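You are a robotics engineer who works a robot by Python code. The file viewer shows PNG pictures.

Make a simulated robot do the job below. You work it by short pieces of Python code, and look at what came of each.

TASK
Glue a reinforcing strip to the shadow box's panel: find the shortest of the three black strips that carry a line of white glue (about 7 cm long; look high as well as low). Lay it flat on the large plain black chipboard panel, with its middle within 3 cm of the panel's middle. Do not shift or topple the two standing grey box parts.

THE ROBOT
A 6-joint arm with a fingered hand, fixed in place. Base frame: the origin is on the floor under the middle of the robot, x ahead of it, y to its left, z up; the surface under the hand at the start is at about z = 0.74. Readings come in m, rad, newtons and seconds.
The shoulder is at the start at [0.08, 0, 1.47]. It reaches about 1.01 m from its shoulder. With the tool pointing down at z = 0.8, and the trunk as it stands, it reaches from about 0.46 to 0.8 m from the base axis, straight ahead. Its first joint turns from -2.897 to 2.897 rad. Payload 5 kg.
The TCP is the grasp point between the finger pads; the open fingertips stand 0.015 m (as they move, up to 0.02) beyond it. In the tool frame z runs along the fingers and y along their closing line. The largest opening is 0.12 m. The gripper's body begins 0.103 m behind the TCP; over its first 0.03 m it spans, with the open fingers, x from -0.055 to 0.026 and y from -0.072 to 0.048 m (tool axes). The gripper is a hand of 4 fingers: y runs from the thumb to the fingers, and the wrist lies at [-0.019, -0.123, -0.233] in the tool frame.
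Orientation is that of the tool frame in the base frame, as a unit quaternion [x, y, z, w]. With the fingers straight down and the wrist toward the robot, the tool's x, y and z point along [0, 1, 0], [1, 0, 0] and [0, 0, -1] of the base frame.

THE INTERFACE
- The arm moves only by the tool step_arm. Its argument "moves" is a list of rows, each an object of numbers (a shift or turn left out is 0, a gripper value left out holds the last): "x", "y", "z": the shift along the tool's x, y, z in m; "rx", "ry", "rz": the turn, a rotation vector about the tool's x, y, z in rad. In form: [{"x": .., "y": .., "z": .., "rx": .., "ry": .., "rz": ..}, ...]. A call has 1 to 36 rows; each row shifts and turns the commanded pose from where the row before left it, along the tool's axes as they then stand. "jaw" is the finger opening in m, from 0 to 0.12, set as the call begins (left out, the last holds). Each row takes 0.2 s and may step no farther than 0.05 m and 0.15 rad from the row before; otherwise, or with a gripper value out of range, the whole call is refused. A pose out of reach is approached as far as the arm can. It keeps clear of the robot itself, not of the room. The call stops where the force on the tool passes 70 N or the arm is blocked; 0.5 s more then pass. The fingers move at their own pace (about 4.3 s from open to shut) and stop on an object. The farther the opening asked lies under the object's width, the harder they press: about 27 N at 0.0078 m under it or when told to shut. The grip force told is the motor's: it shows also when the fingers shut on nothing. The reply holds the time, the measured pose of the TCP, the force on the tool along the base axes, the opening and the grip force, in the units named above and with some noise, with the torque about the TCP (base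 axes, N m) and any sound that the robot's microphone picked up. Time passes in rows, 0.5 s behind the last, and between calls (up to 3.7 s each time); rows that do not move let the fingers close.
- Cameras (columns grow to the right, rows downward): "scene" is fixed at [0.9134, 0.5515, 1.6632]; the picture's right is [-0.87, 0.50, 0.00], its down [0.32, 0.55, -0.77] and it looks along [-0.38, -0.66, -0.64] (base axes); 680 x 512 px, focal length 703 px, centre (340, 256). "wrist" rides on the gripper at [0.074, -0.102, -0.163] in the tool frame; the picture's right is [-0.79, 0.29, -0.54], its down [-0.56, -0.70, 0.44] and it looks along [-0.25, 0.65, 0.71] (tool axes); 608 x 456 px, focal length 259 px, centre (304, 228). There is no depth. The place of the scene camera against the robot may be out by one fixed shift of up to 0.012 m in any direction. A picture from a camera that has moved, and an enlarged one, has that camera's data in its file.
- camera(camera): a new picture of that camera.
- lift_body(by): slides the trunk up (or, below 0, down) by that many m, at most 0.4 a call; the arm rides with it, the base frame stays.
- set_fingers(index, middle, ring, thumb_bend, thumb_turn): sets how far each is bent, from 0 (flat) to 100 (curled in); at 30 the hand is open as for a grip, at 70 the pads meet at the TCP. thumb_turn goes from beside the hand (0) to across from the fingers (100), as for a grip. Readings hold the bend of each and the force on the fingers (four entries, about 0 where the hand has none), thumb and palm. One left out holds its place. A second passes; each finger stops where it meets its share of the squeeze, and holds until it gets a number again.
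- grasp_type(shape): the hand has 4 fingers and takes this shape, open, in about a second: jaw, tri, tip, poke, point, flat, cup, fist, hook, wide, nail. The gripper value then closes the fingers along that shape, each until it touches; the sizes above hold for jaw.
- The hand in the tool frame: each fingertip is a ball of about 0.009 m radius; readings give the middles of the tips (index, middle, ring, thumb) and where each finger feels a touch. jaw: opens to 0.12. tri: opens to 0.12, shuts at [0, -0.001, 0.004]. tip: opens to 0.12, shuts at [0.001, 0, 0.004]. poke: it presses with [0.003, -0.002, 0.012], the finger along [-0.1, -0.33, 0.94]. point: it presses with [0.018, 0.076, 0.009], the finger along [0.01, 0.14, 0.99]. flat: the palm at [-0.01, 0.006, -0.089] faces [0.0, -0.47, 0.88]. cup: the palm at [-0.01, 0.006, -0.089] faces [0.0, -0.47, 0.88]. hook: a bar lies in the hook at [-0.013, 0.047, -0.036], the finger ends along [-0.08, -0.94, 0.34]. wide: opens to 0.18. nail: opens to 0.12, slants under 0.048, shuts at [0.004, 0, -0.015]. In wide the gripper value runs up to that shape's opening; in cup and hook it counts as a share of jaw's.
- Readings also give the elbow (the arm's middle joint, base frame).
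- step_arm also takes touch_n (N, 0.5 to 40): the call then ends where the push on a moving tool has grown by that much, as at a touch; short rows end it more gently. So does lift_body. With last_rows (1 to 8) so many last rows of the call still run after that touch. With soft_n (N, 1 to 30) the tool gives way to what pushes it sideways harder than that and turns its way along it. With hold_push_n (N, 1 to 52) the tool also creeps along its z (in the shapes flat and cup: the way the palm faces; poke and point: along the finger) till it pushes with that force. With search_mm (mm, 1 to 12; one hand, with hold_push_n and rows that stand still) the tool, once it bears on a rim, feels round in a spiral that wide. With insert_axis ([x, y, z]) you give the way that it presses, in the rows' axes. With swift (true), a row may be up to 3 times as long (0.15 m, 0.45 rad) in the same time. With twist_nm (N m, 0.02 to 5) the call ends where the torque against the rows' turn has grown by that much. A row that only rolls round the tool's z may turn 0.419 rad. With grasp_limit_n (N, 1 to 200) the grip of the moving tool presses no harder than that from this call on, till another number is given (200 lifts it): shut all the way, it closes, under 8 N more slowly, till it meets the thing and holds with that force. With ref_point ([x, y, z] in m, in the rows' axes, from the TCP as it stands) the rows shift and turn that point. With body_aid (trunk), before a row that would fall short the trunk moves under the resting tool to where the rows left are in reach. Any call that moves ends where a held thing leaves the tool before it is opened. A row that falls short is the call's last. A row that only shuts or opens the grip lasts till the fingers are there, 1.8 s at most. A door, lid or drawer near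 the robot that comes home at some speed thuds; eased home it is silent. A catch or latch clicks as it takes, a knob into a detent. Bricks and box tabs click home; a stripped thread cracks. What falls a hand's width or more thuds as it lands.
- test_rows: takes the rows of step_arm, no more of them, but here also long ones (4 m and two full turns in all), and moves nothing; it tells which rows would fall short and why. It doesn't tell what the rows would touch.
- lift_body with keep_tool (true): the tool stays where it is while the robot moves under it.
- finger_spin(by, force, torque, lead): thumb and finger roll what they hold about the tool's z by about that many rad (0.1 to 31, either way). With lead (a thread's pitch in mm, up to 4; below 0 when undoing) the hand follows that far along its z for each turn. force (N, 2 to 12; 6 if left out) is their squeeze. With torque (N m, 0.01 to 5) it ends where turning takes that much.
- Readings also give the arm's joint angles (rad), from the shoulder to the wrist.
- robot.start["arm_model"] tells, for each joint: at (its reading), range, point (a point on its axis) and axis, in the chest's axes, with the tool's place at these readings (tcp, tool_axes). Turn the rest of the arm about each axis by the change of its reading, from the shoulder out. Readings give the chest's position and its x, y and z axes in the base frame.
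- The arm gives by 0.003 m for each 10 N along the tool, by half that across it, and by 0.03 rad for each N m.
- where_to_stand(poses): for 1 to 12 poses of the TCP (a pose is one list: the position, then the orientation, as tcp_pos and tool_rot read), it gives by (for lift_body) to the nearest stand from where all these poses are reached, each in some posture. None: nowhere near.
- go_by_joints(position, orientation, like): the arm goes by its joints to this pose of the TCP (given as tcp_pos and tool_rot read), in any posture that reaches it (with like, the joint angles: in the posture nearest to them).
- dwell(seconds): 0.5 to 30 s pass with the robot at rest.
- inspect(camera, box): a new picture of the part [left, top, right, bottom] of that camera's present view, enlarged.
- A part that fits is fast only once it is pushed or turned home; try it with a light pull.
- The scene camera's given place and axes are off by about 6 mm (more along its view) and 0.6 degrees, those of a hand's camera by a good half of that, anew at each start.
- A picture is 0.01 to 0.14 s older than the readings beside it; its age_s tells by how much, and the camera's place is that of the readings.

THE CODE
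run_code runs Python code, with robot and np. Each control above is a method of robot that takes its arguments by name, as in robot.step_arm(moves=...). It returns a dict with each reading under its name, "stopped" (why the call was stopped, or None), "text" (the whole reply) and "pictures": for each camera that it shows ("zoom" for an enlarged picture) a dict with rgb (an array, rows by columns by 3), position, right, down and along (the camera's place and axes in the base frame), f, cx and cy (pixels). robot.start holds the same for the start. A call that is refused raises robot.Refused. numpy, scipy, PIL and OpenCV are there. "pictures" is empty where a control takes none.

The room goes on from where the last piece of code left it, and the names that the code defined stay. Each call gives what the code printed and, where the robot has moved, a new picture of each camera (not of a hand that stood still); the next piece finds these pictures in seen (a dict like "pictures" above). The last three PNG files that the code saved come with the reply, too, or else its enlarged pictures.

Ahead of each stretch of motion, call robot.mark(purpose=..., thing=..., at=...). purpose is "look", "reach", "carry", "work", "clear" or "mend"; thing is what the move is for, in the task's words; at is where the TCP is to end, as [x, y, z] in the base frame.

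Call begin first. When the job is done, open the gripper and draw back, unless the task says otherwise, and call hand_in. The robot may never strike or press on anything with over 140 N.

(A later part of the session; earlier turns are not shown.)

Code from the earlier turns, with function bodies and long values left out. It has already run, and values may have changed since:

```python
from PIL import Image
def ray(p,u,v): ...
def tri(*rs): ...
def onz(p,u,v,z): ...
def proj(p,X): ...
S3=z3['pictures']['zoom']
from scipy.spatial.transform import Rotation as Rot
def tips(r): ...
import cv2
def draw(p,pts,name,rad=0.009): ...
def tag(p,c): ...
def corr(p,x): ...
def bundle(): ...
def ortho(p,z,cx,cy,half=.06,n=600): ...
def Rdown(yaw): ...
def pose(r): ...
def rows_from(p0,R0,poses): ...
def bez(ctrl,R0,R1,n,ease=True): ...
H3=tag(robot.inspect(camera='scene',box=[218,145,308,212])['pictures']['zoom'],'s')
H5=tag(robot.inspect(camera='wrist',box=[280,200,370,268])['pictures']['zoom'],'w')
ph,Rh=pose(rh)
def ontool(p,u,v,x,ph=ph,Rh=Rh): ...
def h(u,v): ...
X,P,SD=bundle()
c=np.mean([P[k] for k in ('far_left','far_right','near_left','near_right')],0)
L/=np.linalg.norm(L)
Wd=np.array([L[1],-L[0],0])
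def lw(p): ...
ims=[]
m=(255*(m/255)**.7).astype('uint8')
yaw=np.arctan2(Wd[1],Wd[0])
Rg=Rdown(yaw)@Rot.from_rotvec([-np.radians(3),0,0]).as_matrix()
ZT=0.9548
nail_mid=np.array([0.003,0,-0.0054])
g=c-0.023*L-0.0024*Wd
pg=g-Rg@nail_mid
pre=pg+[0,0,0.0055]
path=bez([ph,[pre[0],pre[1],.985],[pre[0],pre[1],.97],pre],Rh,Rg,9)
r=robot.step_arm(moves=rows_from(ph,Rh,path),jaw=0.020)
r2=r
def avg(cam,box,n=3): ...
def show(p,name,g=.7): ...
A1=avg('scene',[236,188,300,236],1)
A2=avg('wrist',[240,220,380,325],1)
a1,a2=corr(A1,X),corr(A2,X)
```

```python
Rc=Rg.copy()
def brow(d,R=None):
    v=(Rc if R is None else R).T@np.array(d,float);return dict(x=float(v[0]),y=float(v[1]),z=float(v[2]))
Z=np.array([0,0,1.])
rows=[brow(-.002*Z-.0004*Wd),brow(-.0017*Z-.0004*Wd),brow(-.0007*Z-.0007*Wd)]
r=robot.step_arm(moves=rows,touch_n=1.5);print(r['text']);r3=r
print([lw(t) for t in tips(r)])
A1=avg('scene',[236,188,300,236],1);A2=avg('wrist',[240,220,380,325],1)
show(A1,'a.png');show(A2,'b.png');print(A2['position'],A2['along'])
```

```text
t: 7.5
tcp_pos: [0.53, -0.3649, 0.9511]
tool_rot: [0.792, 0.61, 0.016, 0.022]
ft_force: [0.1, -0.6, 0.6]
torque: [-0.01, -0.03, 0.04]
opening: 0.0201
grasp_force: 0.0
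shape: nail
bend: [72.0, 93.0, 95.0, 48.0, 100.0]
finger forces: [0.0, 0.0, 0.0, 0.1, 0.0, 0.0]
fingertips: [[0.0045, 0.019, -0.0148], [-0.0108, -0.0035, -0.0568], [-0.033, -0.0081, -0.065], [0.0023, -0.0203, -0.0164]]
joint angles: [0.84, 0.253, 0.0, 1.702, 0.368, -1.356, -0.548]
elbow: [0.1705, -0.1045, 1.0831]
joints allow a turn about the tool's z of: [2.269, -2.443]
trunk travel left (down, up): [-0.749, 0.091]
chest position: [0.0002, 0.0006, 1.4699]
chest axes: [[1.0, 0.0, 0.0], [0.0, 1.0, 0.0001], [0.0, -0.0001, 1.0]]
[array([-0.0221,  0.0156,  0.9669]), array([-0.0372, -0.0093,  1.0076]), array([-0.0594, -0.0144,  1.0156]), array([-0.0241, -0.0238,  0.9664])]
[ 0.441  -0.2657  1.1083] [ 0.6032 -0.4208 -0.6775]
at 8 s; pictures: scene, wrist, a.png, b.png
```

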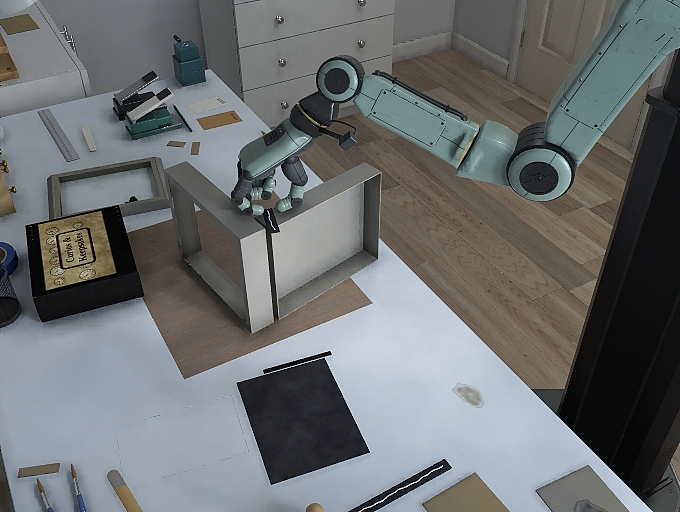

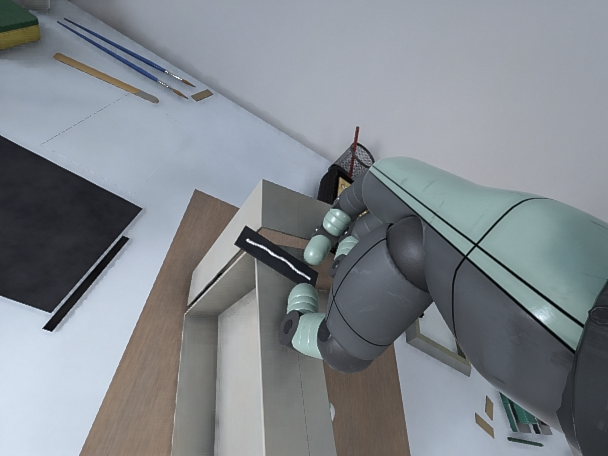

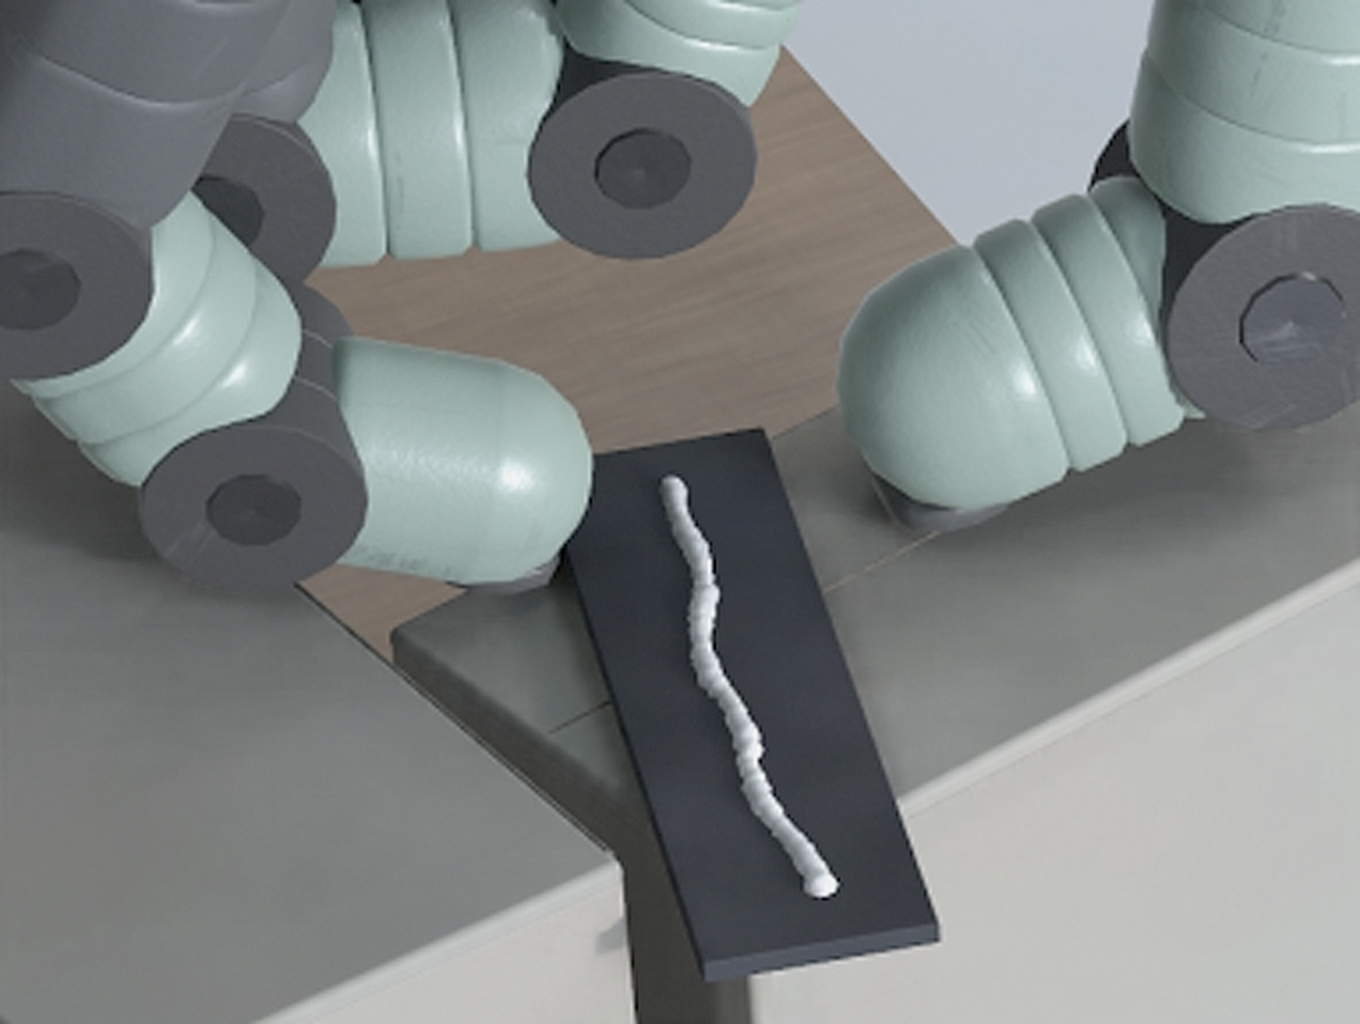

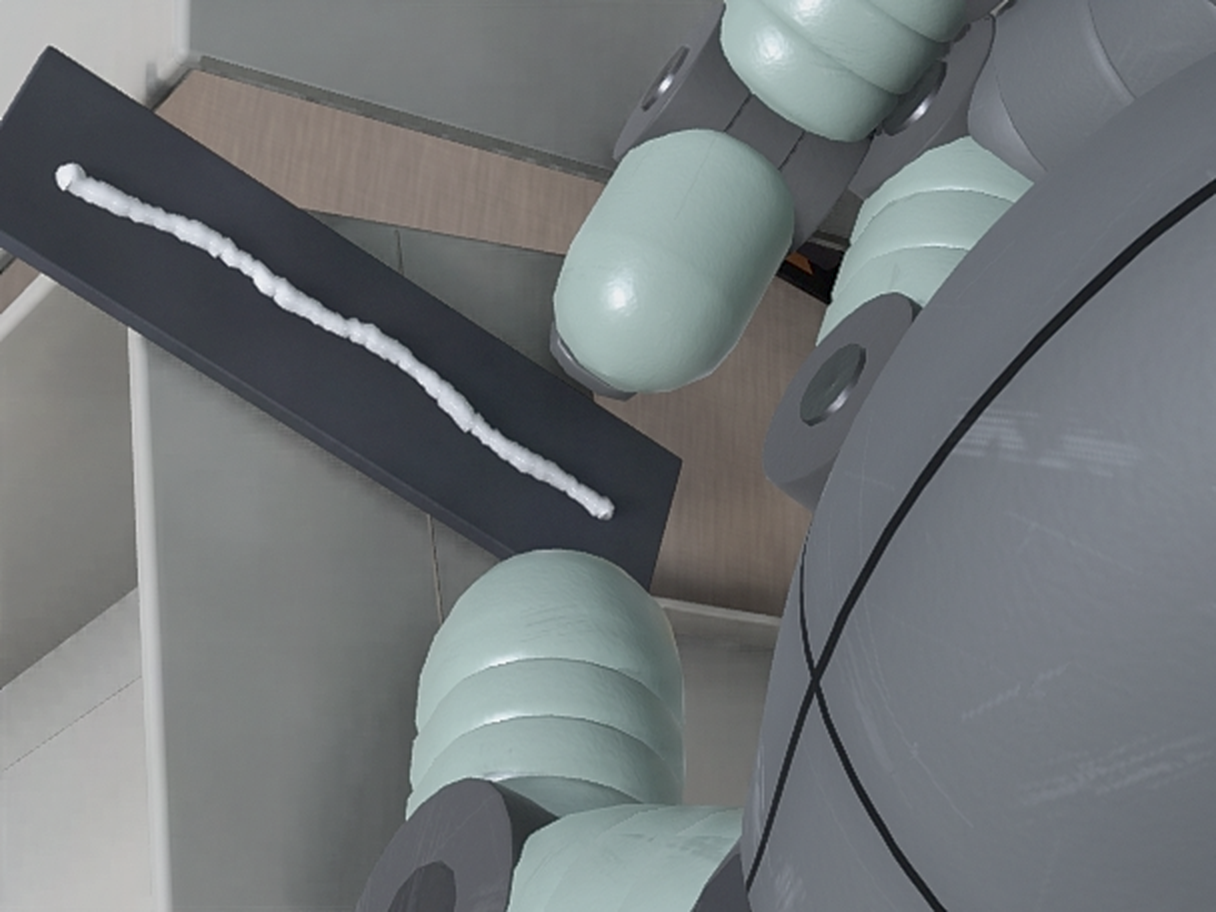

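```python
a1,a2=corr(A1,X),corr(A2,X)
for n,a,b in (('glue1',(673,488),(603,508)),('line',(551,733),(398,230)),('near_left',(704,964),(50,45)),('DIP',(253,510),(664,79)),('ball',(478,469),(649,300)),('nail corner',(546,578),(554,357)),('tball',(961,380),(548,680))):
    x,e=tri(ray(a1,*h(*a)),ray(a2,*h(*b)));print(n,lw(x),np.array(e),lw(P[n]) if n in P else '')
```

```text
glue1 [-0.029 -0.001  0.956] [0.0003 0.0003] [-0.0283 -0.0005  0.9569]
line [-0.0017  0.0145  0.954 ] [0.0003 0.0003] [-0.0011  0.0151  0.9549]
near_left [0.0342 0.0089 0.9559] [0.0004 0.0004] [0.0348 0.0093 0.957 ]
DIP [-0.0155  0.0348  0.9703] [0.0005 0.0005] 
ball [-0.0235  0.0154  0.9648] [0.0006 0.0006] 
nail corner [-0.0202  0.0112  0.9554] [0.0005 0.0005] 
tball [-0.0241 -0.0248  0.9654] [0.0006 0.0006]
at 8 s; pictures: none, as the robot has not moved
```

```python
rows=[brow(-.0003*Z)]+[{'z':0}]*6
r=robot.step_arm(moves=rows,jaw=0,grasp_limit_n=4);print(r['text']);r4=r
print([lw(t) for t in tips(r)])
A1=avg('scene',[236,188,300,236],1);A2=avg('wrist',[230,210,380,322],1)
show(A1,'a.png');show(A2,'b.png')
```

```text
t: 10.1
tcp_pos: [0.53, -0.3651, 0.9507]
tool_rot: [0.792, 0.61, 0.016, 0.022]
ft_force: [-0.3, -0.1, -1.0]
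mean force: [0.0, 0.01, 0.16]
torque: [0.01, -0.02, -0.04]
opening: 0.0
grasp_force: 4.1
shape: nail
bend: [76.0, 98.0, 100.0, 53.0, 100.0]
finger forces: [0.0, 0.1, 0.0, 0.0, 0.1, 0.0]
fingertips: [[0.0062, 0.0078, -0.0148], [-0.0105, -0.0042, -0.0645], [-0.0324, -0.0054, -0.0744], [0.0038, -0.0083, -0.0168]]
joint angles: [0.84, 0.253, 0.0, 1.7, 0.37, -1.354, -0.55]
elbow: [0.1705, -0.1045, 1.0831]
joints allow a turn about the tool's z of: [2.269, -2.443]
trunk travel left (down, up): [-0.749, 0.091]
chest position: [0.0003, 0.0005, 1.47]
chest axes: [[1.0, 0.0, 0.0], [0.0, 1.0, 0.0001], [0.0, -0.0001, 1.0]]
[array([-0.0206,  0.0045,  0.9659]), array([-0.0371, -0.0103,  1.0149]), array([-0.059 , -0.0122,  1.0247]), array([-0.0229, -0.0117,  0.967 ])]
at 10 s; pictures: scene, wrist, a.png, b.png
```

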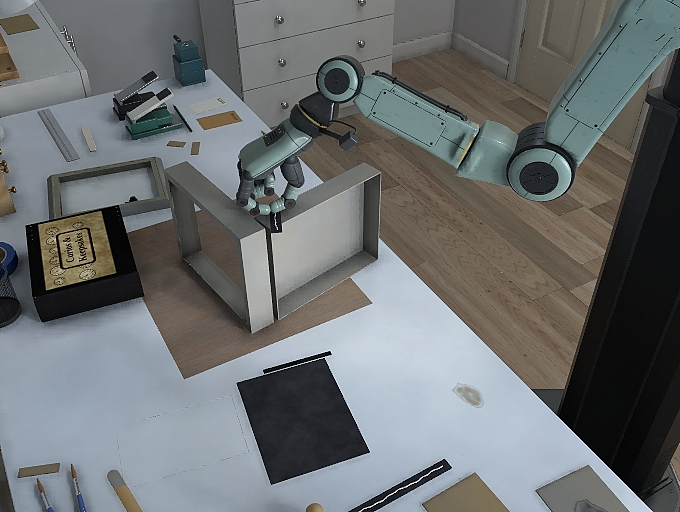

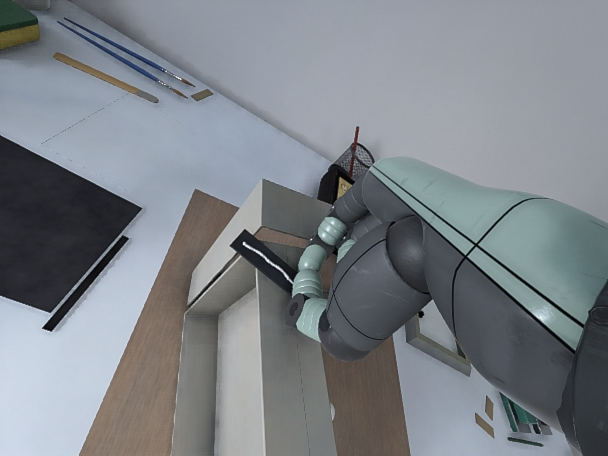

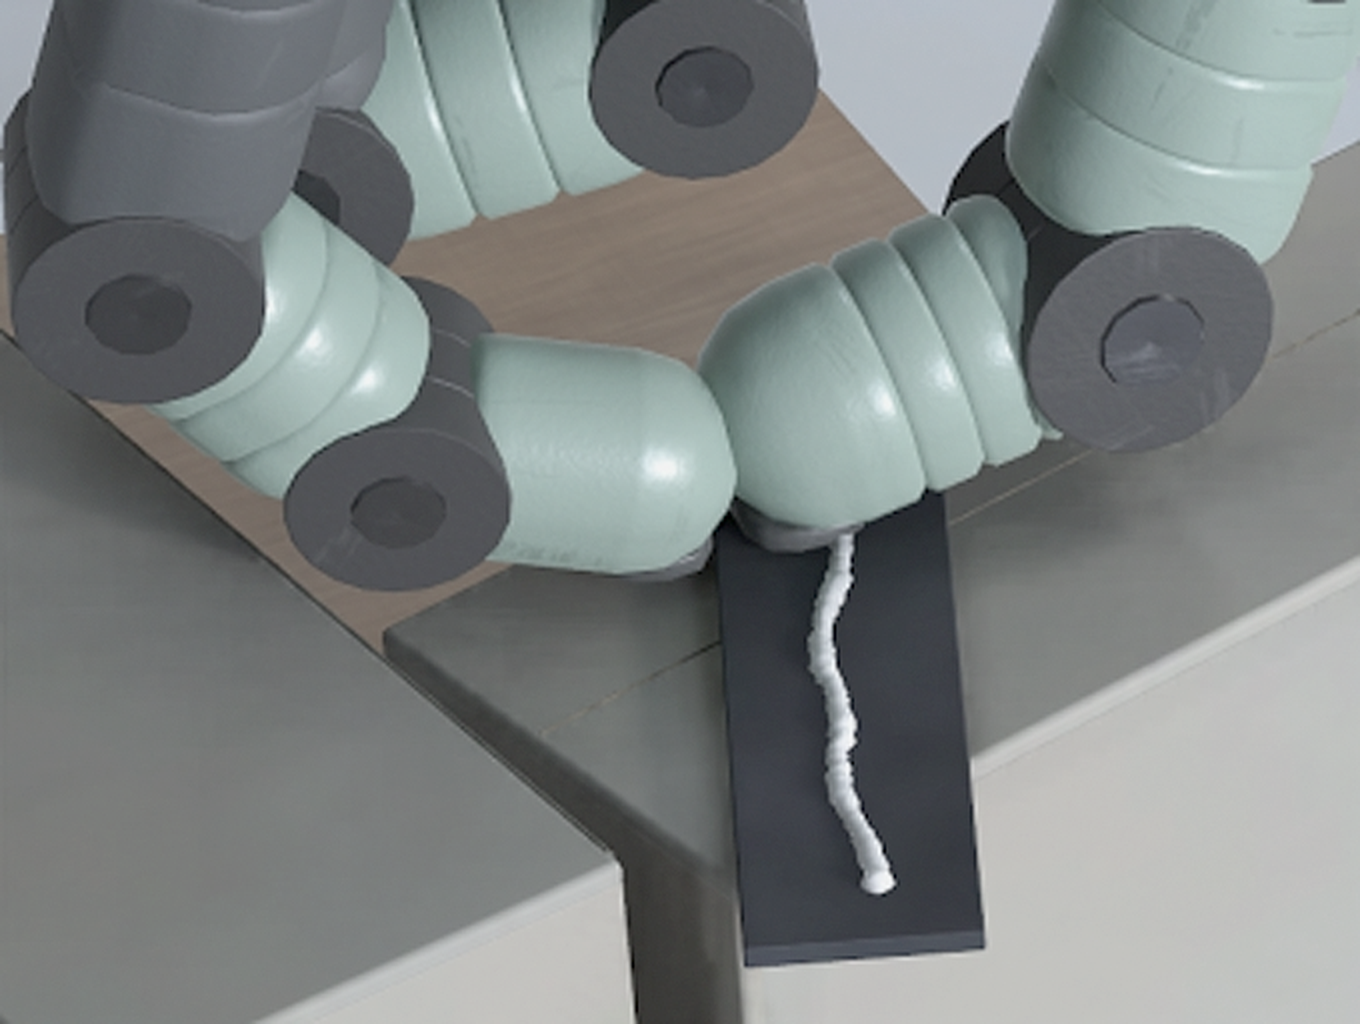

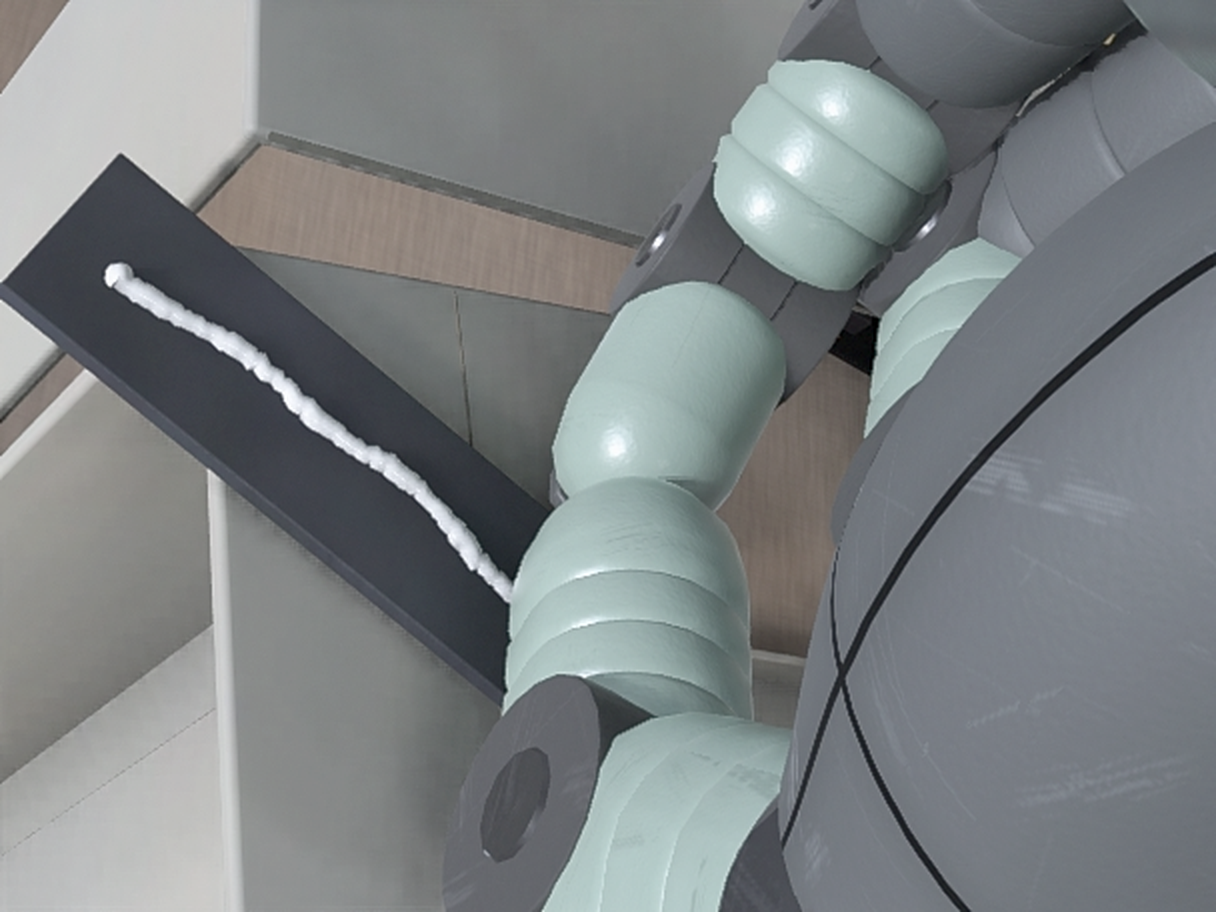

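```python
a1,a2=corr(A1,X),corr(A2,X)
N={}
for n,a,b in (('glue2',(877,882),(118,276)),('line',(541,736),(456,291)),('near_left',(744,949),(121,152)),('near_right',(985,931),(3,283)),('frame_c1',(620,858),(252,128)),('DIP',(398,511),(658,234)),('ball',(622,460),(645,440)),('tball',(818,402),(630,603))):
    x,e=tri(ray(a1,*h(*a)),ray(a2,*h(*b)));N[n]=x;print(n,lw(x),np.array(e),lw(P[n]) if n in P else '')
for uv in ((744,949),(985,931),(944,492),(716,540)): print(uv,lw(onz(a1,*h(*uv),.957)))
for uv in ((121,152),(3,283),(548,505),(503,690)): print('w',uv,lw(onz(a2,*h(*uv),.957)))
B3=robot.inspect(camera='scene',box=[140,130,420,340])['pictures']['zoom']
def shift(A,B,u,v,s=14):
    a=cv2.cvtColor(np.ascontiguousarray(A),cv2.COLOR_RGB2GRAY).astype('f4');b=cv2.cvtColor(np.ascontiguousarray(B),cv2.COLOR_RGB2GRAY).astype('f4')
    M=np.array([[1,0,u-s],[0,1,v-s]],'f4')
    try:
        cc,M=cv2.findTransformECC(a[v-s:v+s,u-s:u+s].copy(),b,M,cv2.MOTION_TRANSLATION,(3,100,1e-5),None,3);return np.round([M[0,2]-u+s,M[1,2]-v+s,cc],2)
    except Exception as e: return None
def boxcheck(B):
    for n,uv in (('tray tr',(586,103)),('tray trb',(545,79)),('tray br',(577,316)),('tray bl',(342,458)),('frame fr',(113,77)),('fr b2',(272,495)),('fr t2',(244,267))): print(n,shift(S3['rgb'],B['rgb'],*uv))
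boxcheck(B3)
```

```text
glue2 [ 0.0281 -0.0063  0.9562] [0.0005 0.0005] [ 0.0278 -0.0016  0.9573]
line [-0.0019  0.0154  0.9537] [0.0002 0.0002] [-0.0011  0.0151  0.9549]
near_left [0.0333 0.0055 0.956 ] [0.0004 0.0004] [0.0348 0.0093 0.957 ]
near_right [ 0.0362 -0.0132  0.9561] [0.0003 0.0003] [ 0.035  -0.0093  0.957 ]
frame_c1 [0.0244 0.0133 0.96  ] [0.0006 0.0006] [0.0247 0.014  0.9608]
DIP [-0.0143  0.0234  0.9687] [0.0005 0.0005] 
ball [-0.0214  0.0039  0.9649] [0.0006 0.0006] 
tball [-0.0245 -0.0129  0.9652] [0.0006 0.0006] 
(744, 949) [0.0341 0.006  0.957 ]
(985, 931) [ 0.037  -0.0128  0.957 ]
(944, 492) [-0.0215 -0.0219  0.957 ]
(716, 540) [-0.0201 -0.0026  0.957 ]
w (121, 152) [0.0337 0.0043 0.957 ]
w (3, 283) [ 0.0365 -0.0141  0.957 ]
w (548, 505) [-0.017  -0.0032  0.957 ]
w (503, 690) [-0.0186 -0.0226  0.957 ]
tray tr [-0.45  0.32  0.99]
tray trb [-0.31  0.24  1.  ]
tray br [-0.36  0.29  1.  ]
tray bl [-0.91  0.21  0.99]
frame fr [-0.04  0.1   1.  ]
fr b2 [ 0.01 -0.06  1.  ]
fr t2 [-0.08  0.2   0.99]
at 10 s; pictures: 049_zoom.png
```

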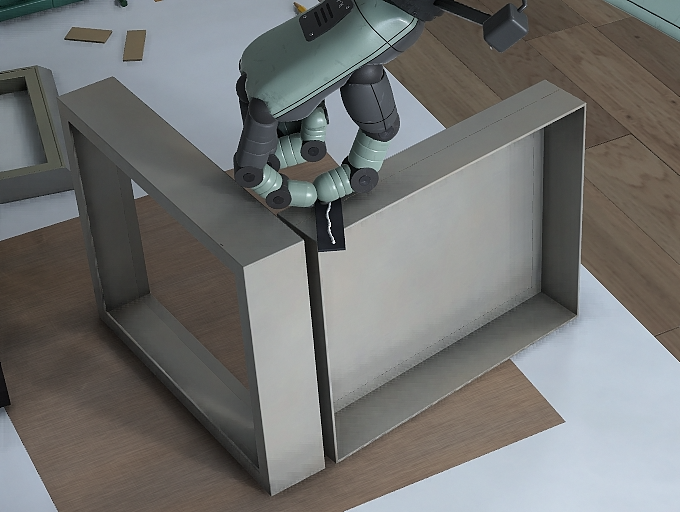

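```python
p4,R4=pose(r4)
nm=np.array([0.0035,0,-0.0054])
Rn=Rot.from_rotvec([0,0,np.radians(9)]).as_matrix()@Rc
tgt=p4+Rc@nm+0.0055*L-0.0083*Wd+0.003*Z-Rn@nm
robot.mark(purpose='mend',thing='shortest black strip with a line of white glue',at=[float(v) for v in tgt-0.0045*Z])
r=robot.step_arm(moves=[brow(.003*Z)])
pa=p4+.003*Z
r=robot.step_arm(moves=rows_from(pa,Rc,bez([pa,tgt],Rc,Rn,5)),jaw=0.019);print(r['text']);r5=r;Rc=Rn
print(tgt,[lw(t) for t in tips(r)])
A1=avg('scene',[240,188,304,236],1);A2=avg('wrist',[230,210,380,322],1)
show(A1,'a.png');show(A2,'b.png')
```

```text
t: 11.9
tcp_pos: [0.5225, -0.3587, 0.9525]
tool_rot: [0.743, 0.669, 0.017, 0.023]
ft_force: [0.6, 0.4, -0.8]
torque: [0.03, 0.0, -0.05]
opening: 0.0179
grasp_force: 0.0
shape: nail
bend: [72.0, 93.0, 95.0, 48.0, 100.0]
finger forces: [0.0, 0.1, 0.0, 0.0, 0.1, 0.0]
fingertips: [[0.0044, 0.0189, -0.0136], [-0.0109, -0.0041, -0.0563], [-0.0324, -0.0076, -0.0663], [0.003, -0.0204, -0.016]]
joint angles: [0.871, 0.265, 0.0, 1.689, 0.466, -1.421, -0.709]
elbow: [0.1744, -0.1109, 1.0874]
joints allow a turn about the tool's z of: [2.269, -1.571]
trunk travel left (down, up): [-0.749, 0.091]
chest position: [0.0003, 0.0005, 1.47]
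chest axes: [[1.0, 0.0, -0.0001], [0.0, 1.0, 0.0001], [0.0001, -0.0001, 1.0]]
[ 0.5239 -0.3578  0.9537] [array([-0.0153,  0.0058,  0.9671]), array([-0.034 , -0.0171,  1.0085]), array([-0.0558, -0.0179,  1.0184]), array([-0.0225, -0.0329,  0.9673])]
at 12 s; pictures: scene, wrist, a.png, b.png
```

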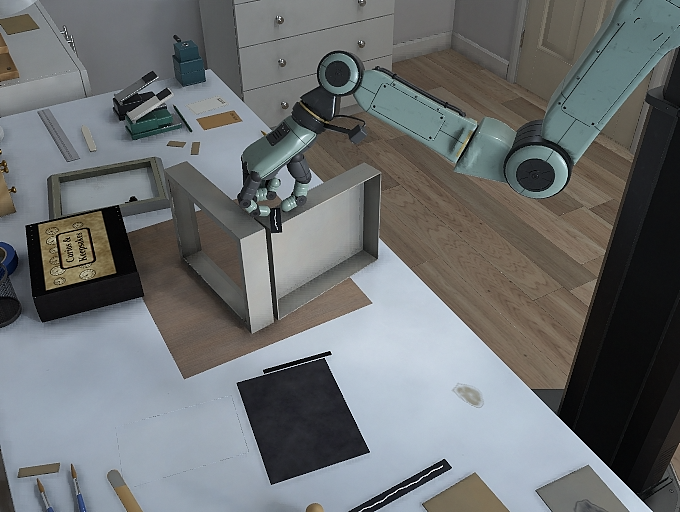

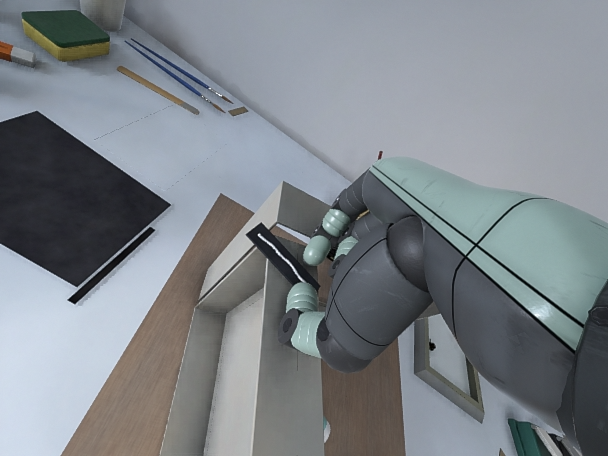

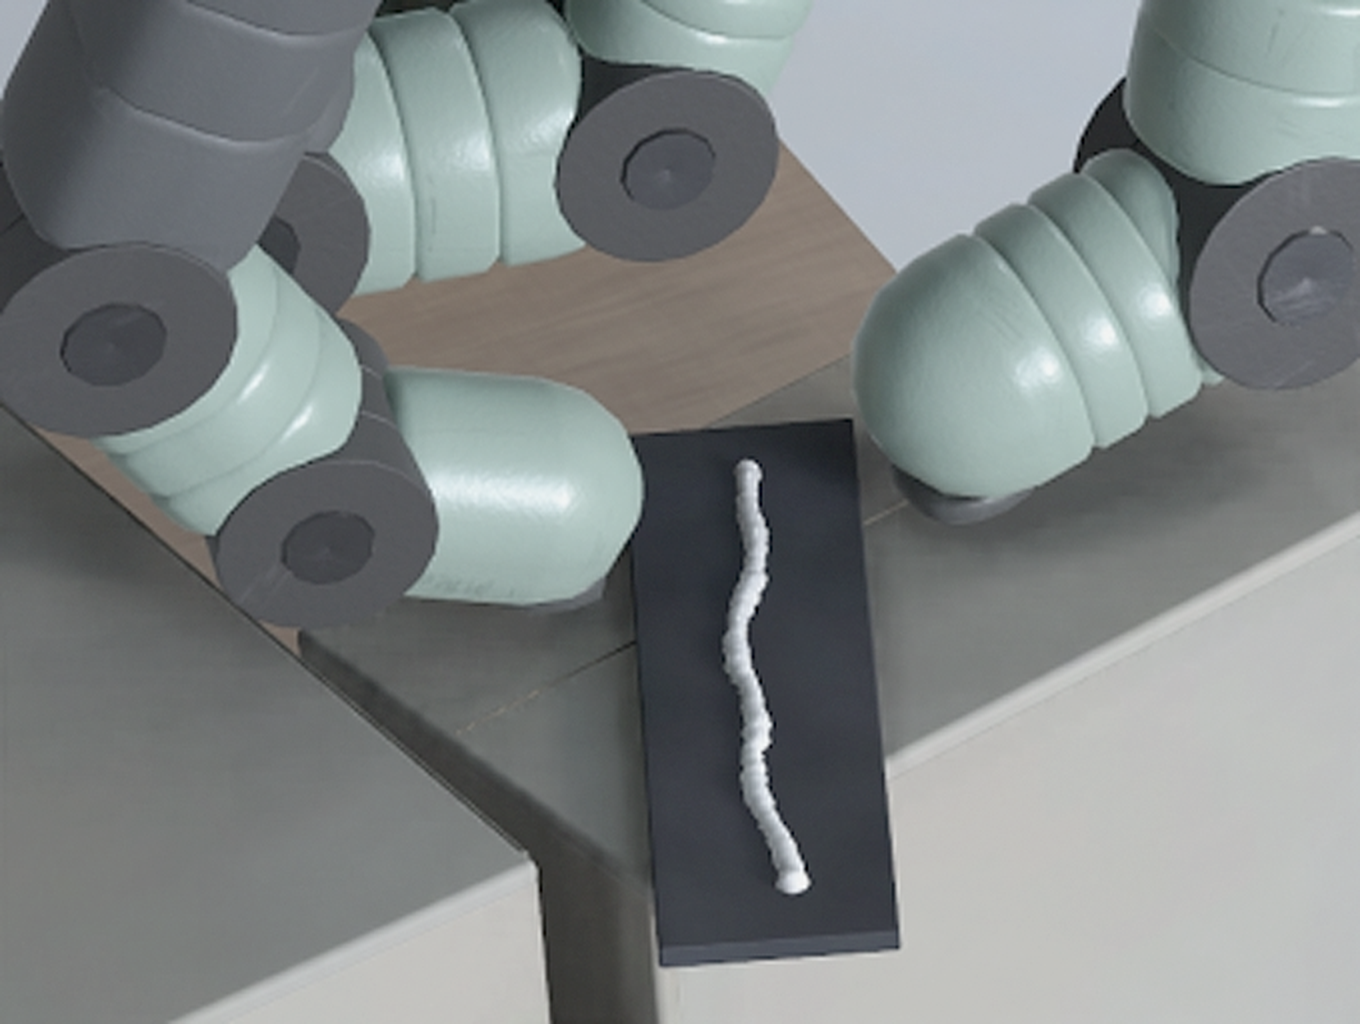

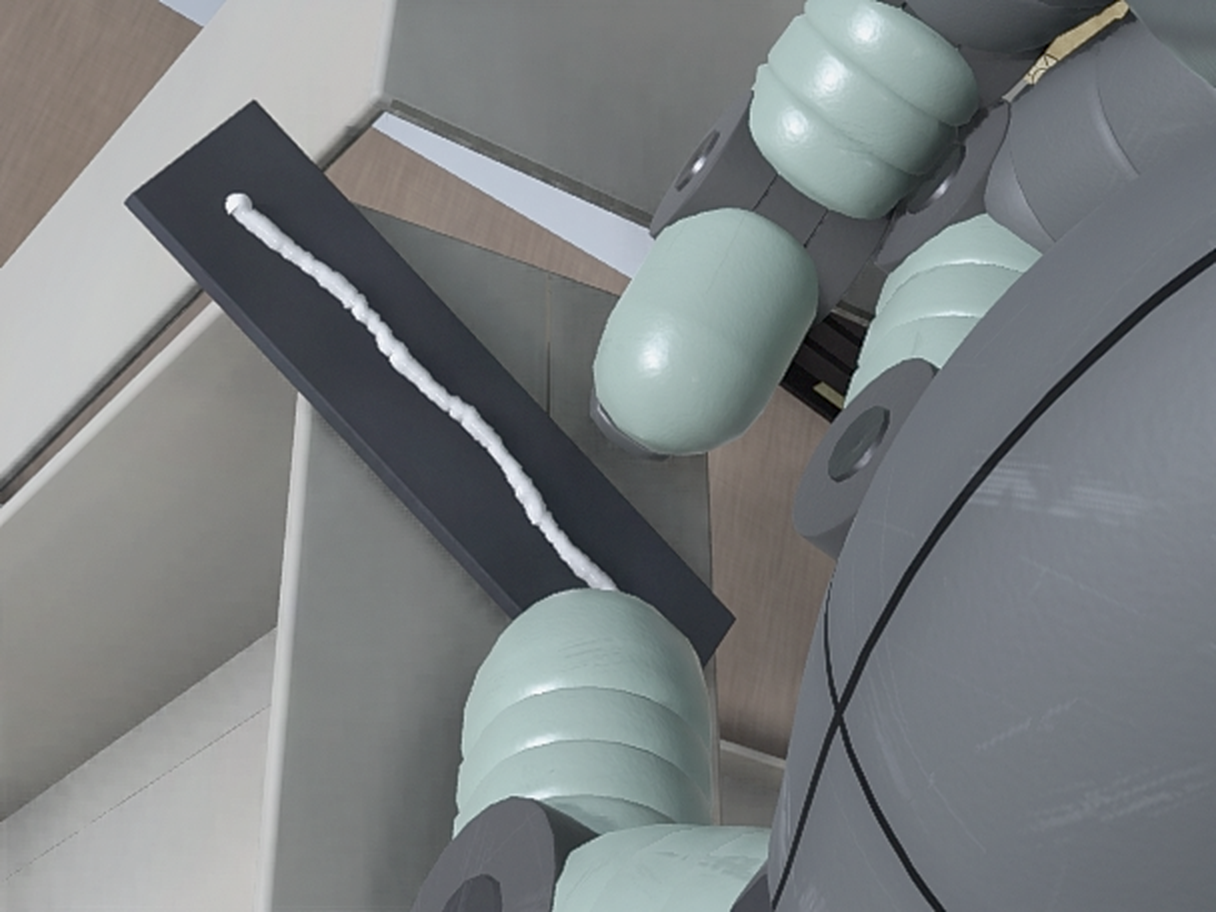

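```python
a1,a2=corr(A1,X),corr(A2,X)
def sph(p,pts):
    # centre ray of a sphere from outline points
    D=np.array([ray(p,*h(*q))[1] for q in pts]);n=np.linalg.lstsq(D,np.ones(len(D)),rcond=None)[0]
    return (p['position'],n/np.linalg.norm(n)),np.arccos(1/np.linalg.norm(n))
for n,a,b in (('glue2',(792,882),(238,205)),('line',(457,735),(549,272)),('near_left',(659,949),(254,99)),('near_right',(900,931),(131,192)),('frame_c1',(535,858),(380,95)),('DIP',(328,547),(697,160)),('nail corner',(601,597),(592,418))):
    x,e=tri(ray(a1,*h(*a)),ray(a2,*h(*b)));N[n]=x;print(n,lw(x),np.array(e),lw(P[n]) if n in P else '')
for n,a,b in (('i',[(548,379),(595,398),(630,436),(643,490),(630,545),(590,587),(545,603)],[(600,340),(594,378),(612,420),(650,448),(700,454),(740,437),(765,408)]),('t',[(945,244),(905,267),(868,308),(854,365),(862,422),(895,468),(950,495),(1000,496)],[(463,705),(487,650),(530,608),(590,588),(650,606),(690,648),(709,700)])):
    (ra,aa),(rb,ab)=sph(a1,a),sph(a2,b);x,e=tri(ra,rb);print(n,lw(x),np.array(e),np.sin(aa)*np.linalg.norm(x-ra[0]),np.sin(ab)*np.linalg.norm(x-rb[0]))
print(robot.test_rows(moves=[{'z':0}])['text'],tips(r5))
```

```text
glue2 [ 0.0276 -0.0064  0.9558] [0.0005 0.0005] [ 0.0278 -0.0016  0.9573]
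line [-0.0021  0.0152  0.9536] [0.0003 0.0003] [-0.0011  0.0151  0.9549]
near_left [0.0328 0.0054 0.9555] [0.0005 0.0005] [0.0348 0.0093 0.957 ]
near_right [ 0.0359 -0.0133  0.9557] [0.0005 0.0005] [ 0.035  -0.0093  0.957 ]
frame_c1 [0.0236 0.0133 0.9594] [0.0005 0.0005] [0.0247 0.014  0.9608]
DIP [-0.005   0.0237  0.9718] [0.0004 0.0004] 
nail corner [-0.013   0.001   0.9567] [0.0004 0.0004] 
i [-0.0157  0.0056  0.9663] [0.0004 0.0004] 0.009123361516843571 0.00884580159011334
t [-0.0226 -0.0331  0.966 ] [0.0004 0.0004] 0.010481831229284455 0.010536375133553795
every row is in reach
fingertips at the last pose, as now bent (base frame): [[0.541, -0.356, 0.968], [0.514, -0.368, 1.009], [0.508, -0.389, 1.019], [0.502, -0.353, 0.968]] [[ 0.541  -0.3561  0.9671]
 [ 0.5141 -0.3685  1.0085]
 [ 0.5078 -0.3894  1.0184]
 [ 0.5017 -0.3534  0.9673]]
at 12 s; pictures: scene, wrist
```

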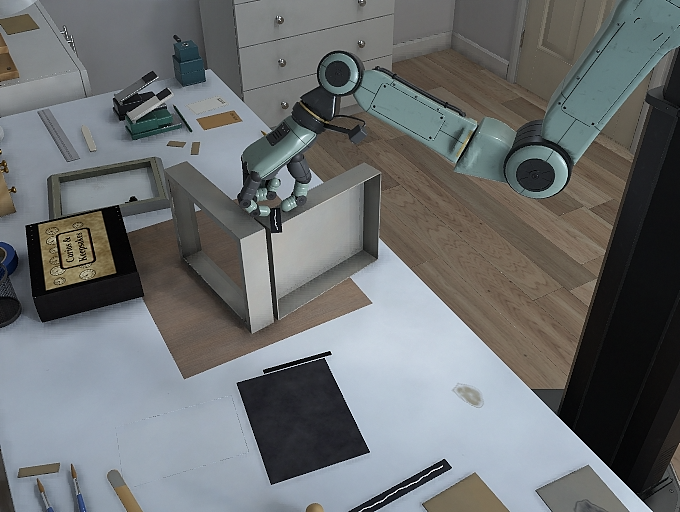

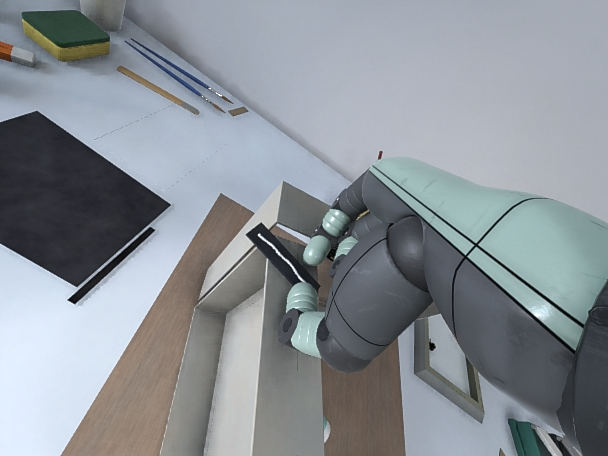

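```python
import os,json
fs=sorted(f for f in os.listdir('.') if f.endswith('.png'));print(fs[-25:])
for f in fs[-22:]:
    im=Image.open(f);print(f,im.info)
```

```text
['a.png', 'b.png', 'c.png']
a.png {}
b.png {}
c.png {}
at 12 s; pictures: none, as the robot has not moved
```

```python
p5,R5=pose(r5)
def wcam(r,base=A2,rb=r5):
    pb,Rb=pose(rb);p,R=pose(r);q=dict(base);T=R@Rb.T
    q['position']=p+T@(base['position']-pb)
    for k in ('right','down','along'): q[k]=T@base[k]
    return corr(q,X)
b2=wcam(r4);b1=dict(a1);b1['cx']=a1['cx']+4*680/64
for n,a,b in (('glue2',(877,882),(118,276)),('line',(541,736),(456,291)),('near_left',(744,949),(121,152)),('iDIP',(398,511),(658,234)),('tIP',(1152,340),(515,804))):
    x,e=tri(ray(b1,*h(*a)),ray(b2,*h(*b)));print(n,lw(x),np.array(e))
for n,a,b in (('i',[(650,350),(697,372),(726,412),(737,470),(724,515),(685,556),(635,573)],[(560,415),(553,450),(560,484),(730,487),(745,462)]),('t',[(800,272),(750,294),(715,332),(700,365),(740,495),(790,523),(840,526)],[(511,590),(530,540),(570,497),(640,477),(700,497),(737,545),(751,600)])):
    (ra,aa),(rb,ab)=sph(b1,a),sph(b2,b);x,e=tri(ra,rb);print(n,lw(x),np.array(e),np.sin(aa)*np.linalg.norm(x-ra[0]),np.sin(ab)*np.linalg.norm(x-rb[0]))
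C1=avg('scene',[262,196,298,223],1);show(C1,'a.png',.55)
```

```text
glue2 [ 0.0289 -0.0061  0.9569] [0.0004 0.0004]
line [-0.0011  0.0155  0.9544] [0.0002 0.0002]
near_left [0.0341 0.0057 0.9567] [0.0004 0.0004]
iDIP [-0.0136  0.0235  0.9693] [0.0004 0.0004]
tIP [-0.0156 -0.0391  0.9725] [0.0004 0.0004]
i [-0.0212  0.0039  0.9652] [0.0004 0.0004] 0.009188007062123225 0.008939269485821993
t [-0.0231 -0.0131  0.9667] [0.0003 0.0003] 0.010429216792999088 0.010543501701221723
at 12 s; pictures: a.png
```

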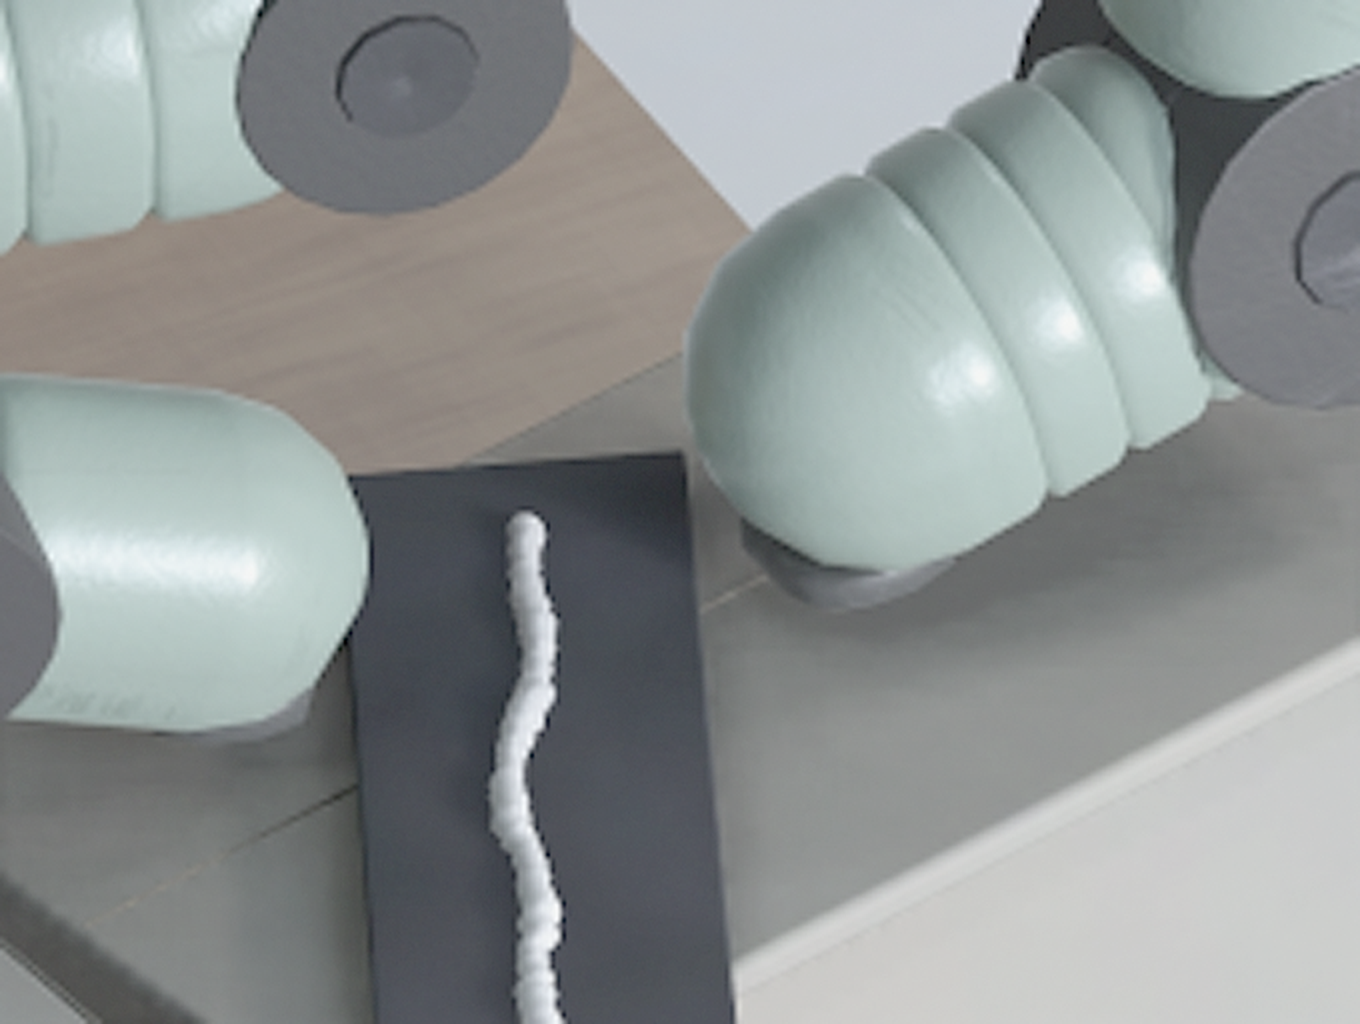

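```python
b2=wcam(r3);b2['f']=258.9*608/140;b2['cx']=(304-240)*608/140;b2['cy']=(228-220)*608/140
for n,a,b in (('glue1',(673,488),(603,508)),('line',(551,733),(398,230)),('near_left',(704,964),(50,45)),('DIP',(253,510),(664,79))):
    x,e=tri(ray(b1,*h(*a)),ray(b2,*h(*b)));print(n,lw(x),np.array(e))
for n,a,b in (('i',[(500,360),(548,380),(580,415),(593,465),(580,518),(545,560),(495,582)],[(562,265),(554,305),(566,350),(600,381),(650,393),(700,378),(730,350)]),('t',[(838,378),(843,335),(880,283),(930,255),(850,440),(890,487),(940,508),(990,506)],[(418,705),(440,630),(490,570),(560,548),(620,567),(665,615),(684,690)])):
    (ra,aa),(rb,ab)=sph(b1,a),sph(b2,b);x,e=tri(ra,rb);print(n,lw(x),np.array(e),np.sin(aa)*np.linalg.norm(x-ra[0]),np.sin(ab)*np.linalg.norm(x-rb[0]))
print(A1['f'],A1['cx'],A1['cy'],A2['f'],A2['cx'],A2['cy'],C1['f'])
```

```text
glue1 [-0.0283 -0.0009  0.9566] [0.0003 0.0003]
line [-0.0009  0.0147  0.9546] [0.0002 0.0002]
near_left [0.035  0.0091 0.9566] [0.0004 0.0004]
DIP [-0.0148  0.0349  0.9709] [0.0004 0.0004]
i [-0.0225  0.0154  0.9655] [0.0006 0.0006] 0.009066875944525729 0.00862398197929872
t [-0.0238 -0.0249  0.9657] [0.0003 0.0003] 0.010516761686452844 0.010492473328719863
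7473.1 1062.5 723.5 1049.4 299.9 74.0 11253.7
at 12 s; pictures: none, as the robot has not moved
```

```python
L2=Rot.from_rotvec([0,0,np.radians(9)]).apply(L);W2=Rot.from_rotvec([0,0,np.radians(9)]).apply(Wd)
Rn=Rc@Rot.from_rotvec([np.radians(2.6),0,0]).as_matrix()
tgt=p5+Rc@nm-0.0045*L2-0.0009*W2-0.001*Z-Rn@nm
robot.mark(purpose='reach',thing='shortest black strip with a line of white glue',at=[float(v) for v in tgt-0.002*Z])
rows=rows_from(p5,Rc,bez([p5,tgt],Rc,Rn,3,ease=False));Rc=Rn
rows+=[brow(-.0003*Z)]*9
r=robot.step_arm(moves=rows,touch_n=0.8);print(r['text'],r['stopped']);r6=r
print(tgt,[lw(t) for t in tips(r)])
A1=avg('scene',[240,188,304,236],1);A2=avg('wrist',[230,210,380,322],1)
show(A1,'a.png');show(A2,'b.png')
```

```text
t: 14.4
tcp_pos: [0.5205, -0.3634, 0.9499]
tool_rot: [0.742, 0.671, 0.003, 0.006]
ft_force: [0.1, 0.3, 0.9]
torque: [0.01, 0.01, 0.01]
opening: 0.0179
grasp_force: 0.0
shape: nail
bend: [72.0, 93.0, 95.0, 48.0, 100.0]
finger forces: [0.1, 0.0, 0.0, 0.0, 0.0, 0.1]
fingertips: [[0.0044, 0.0189, -0.0136], [-0.0109, -0.0041, -0.0563], [-0.0324, -0.0076, -0.0663], [0.003, -0.0204, -0.016]]
joint angles: [0.866, 0.293, 0.0, 1.658, 0.438, -1.452, -0.707]
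elbow: [0.1813, -0.116, 1.092]
joints allow a turn about the tool's z of: [2.269, -2.443]
trunk travel left (down, up): [-0.749, 0.091]
chest position: [0.0003, 0.0005, 1.47]
chest axes: [[1.0, 0.0, 0.0], [0.0, 1.0, 0.0001], [0.0, -0.0001, 1.0]] None
[ 0.5209 -0.3631  0.9515] [array([-0.0202,  0.0057,  0.9637]), array([-0.0388, -0.0153,  1.0062]), array([-0.0606, -0.0157,  1.0162]), array([-0.0276, -0.033 ,  0.9656])]
at 14 s; pictures: scene, wrist, a.png, b.png
```

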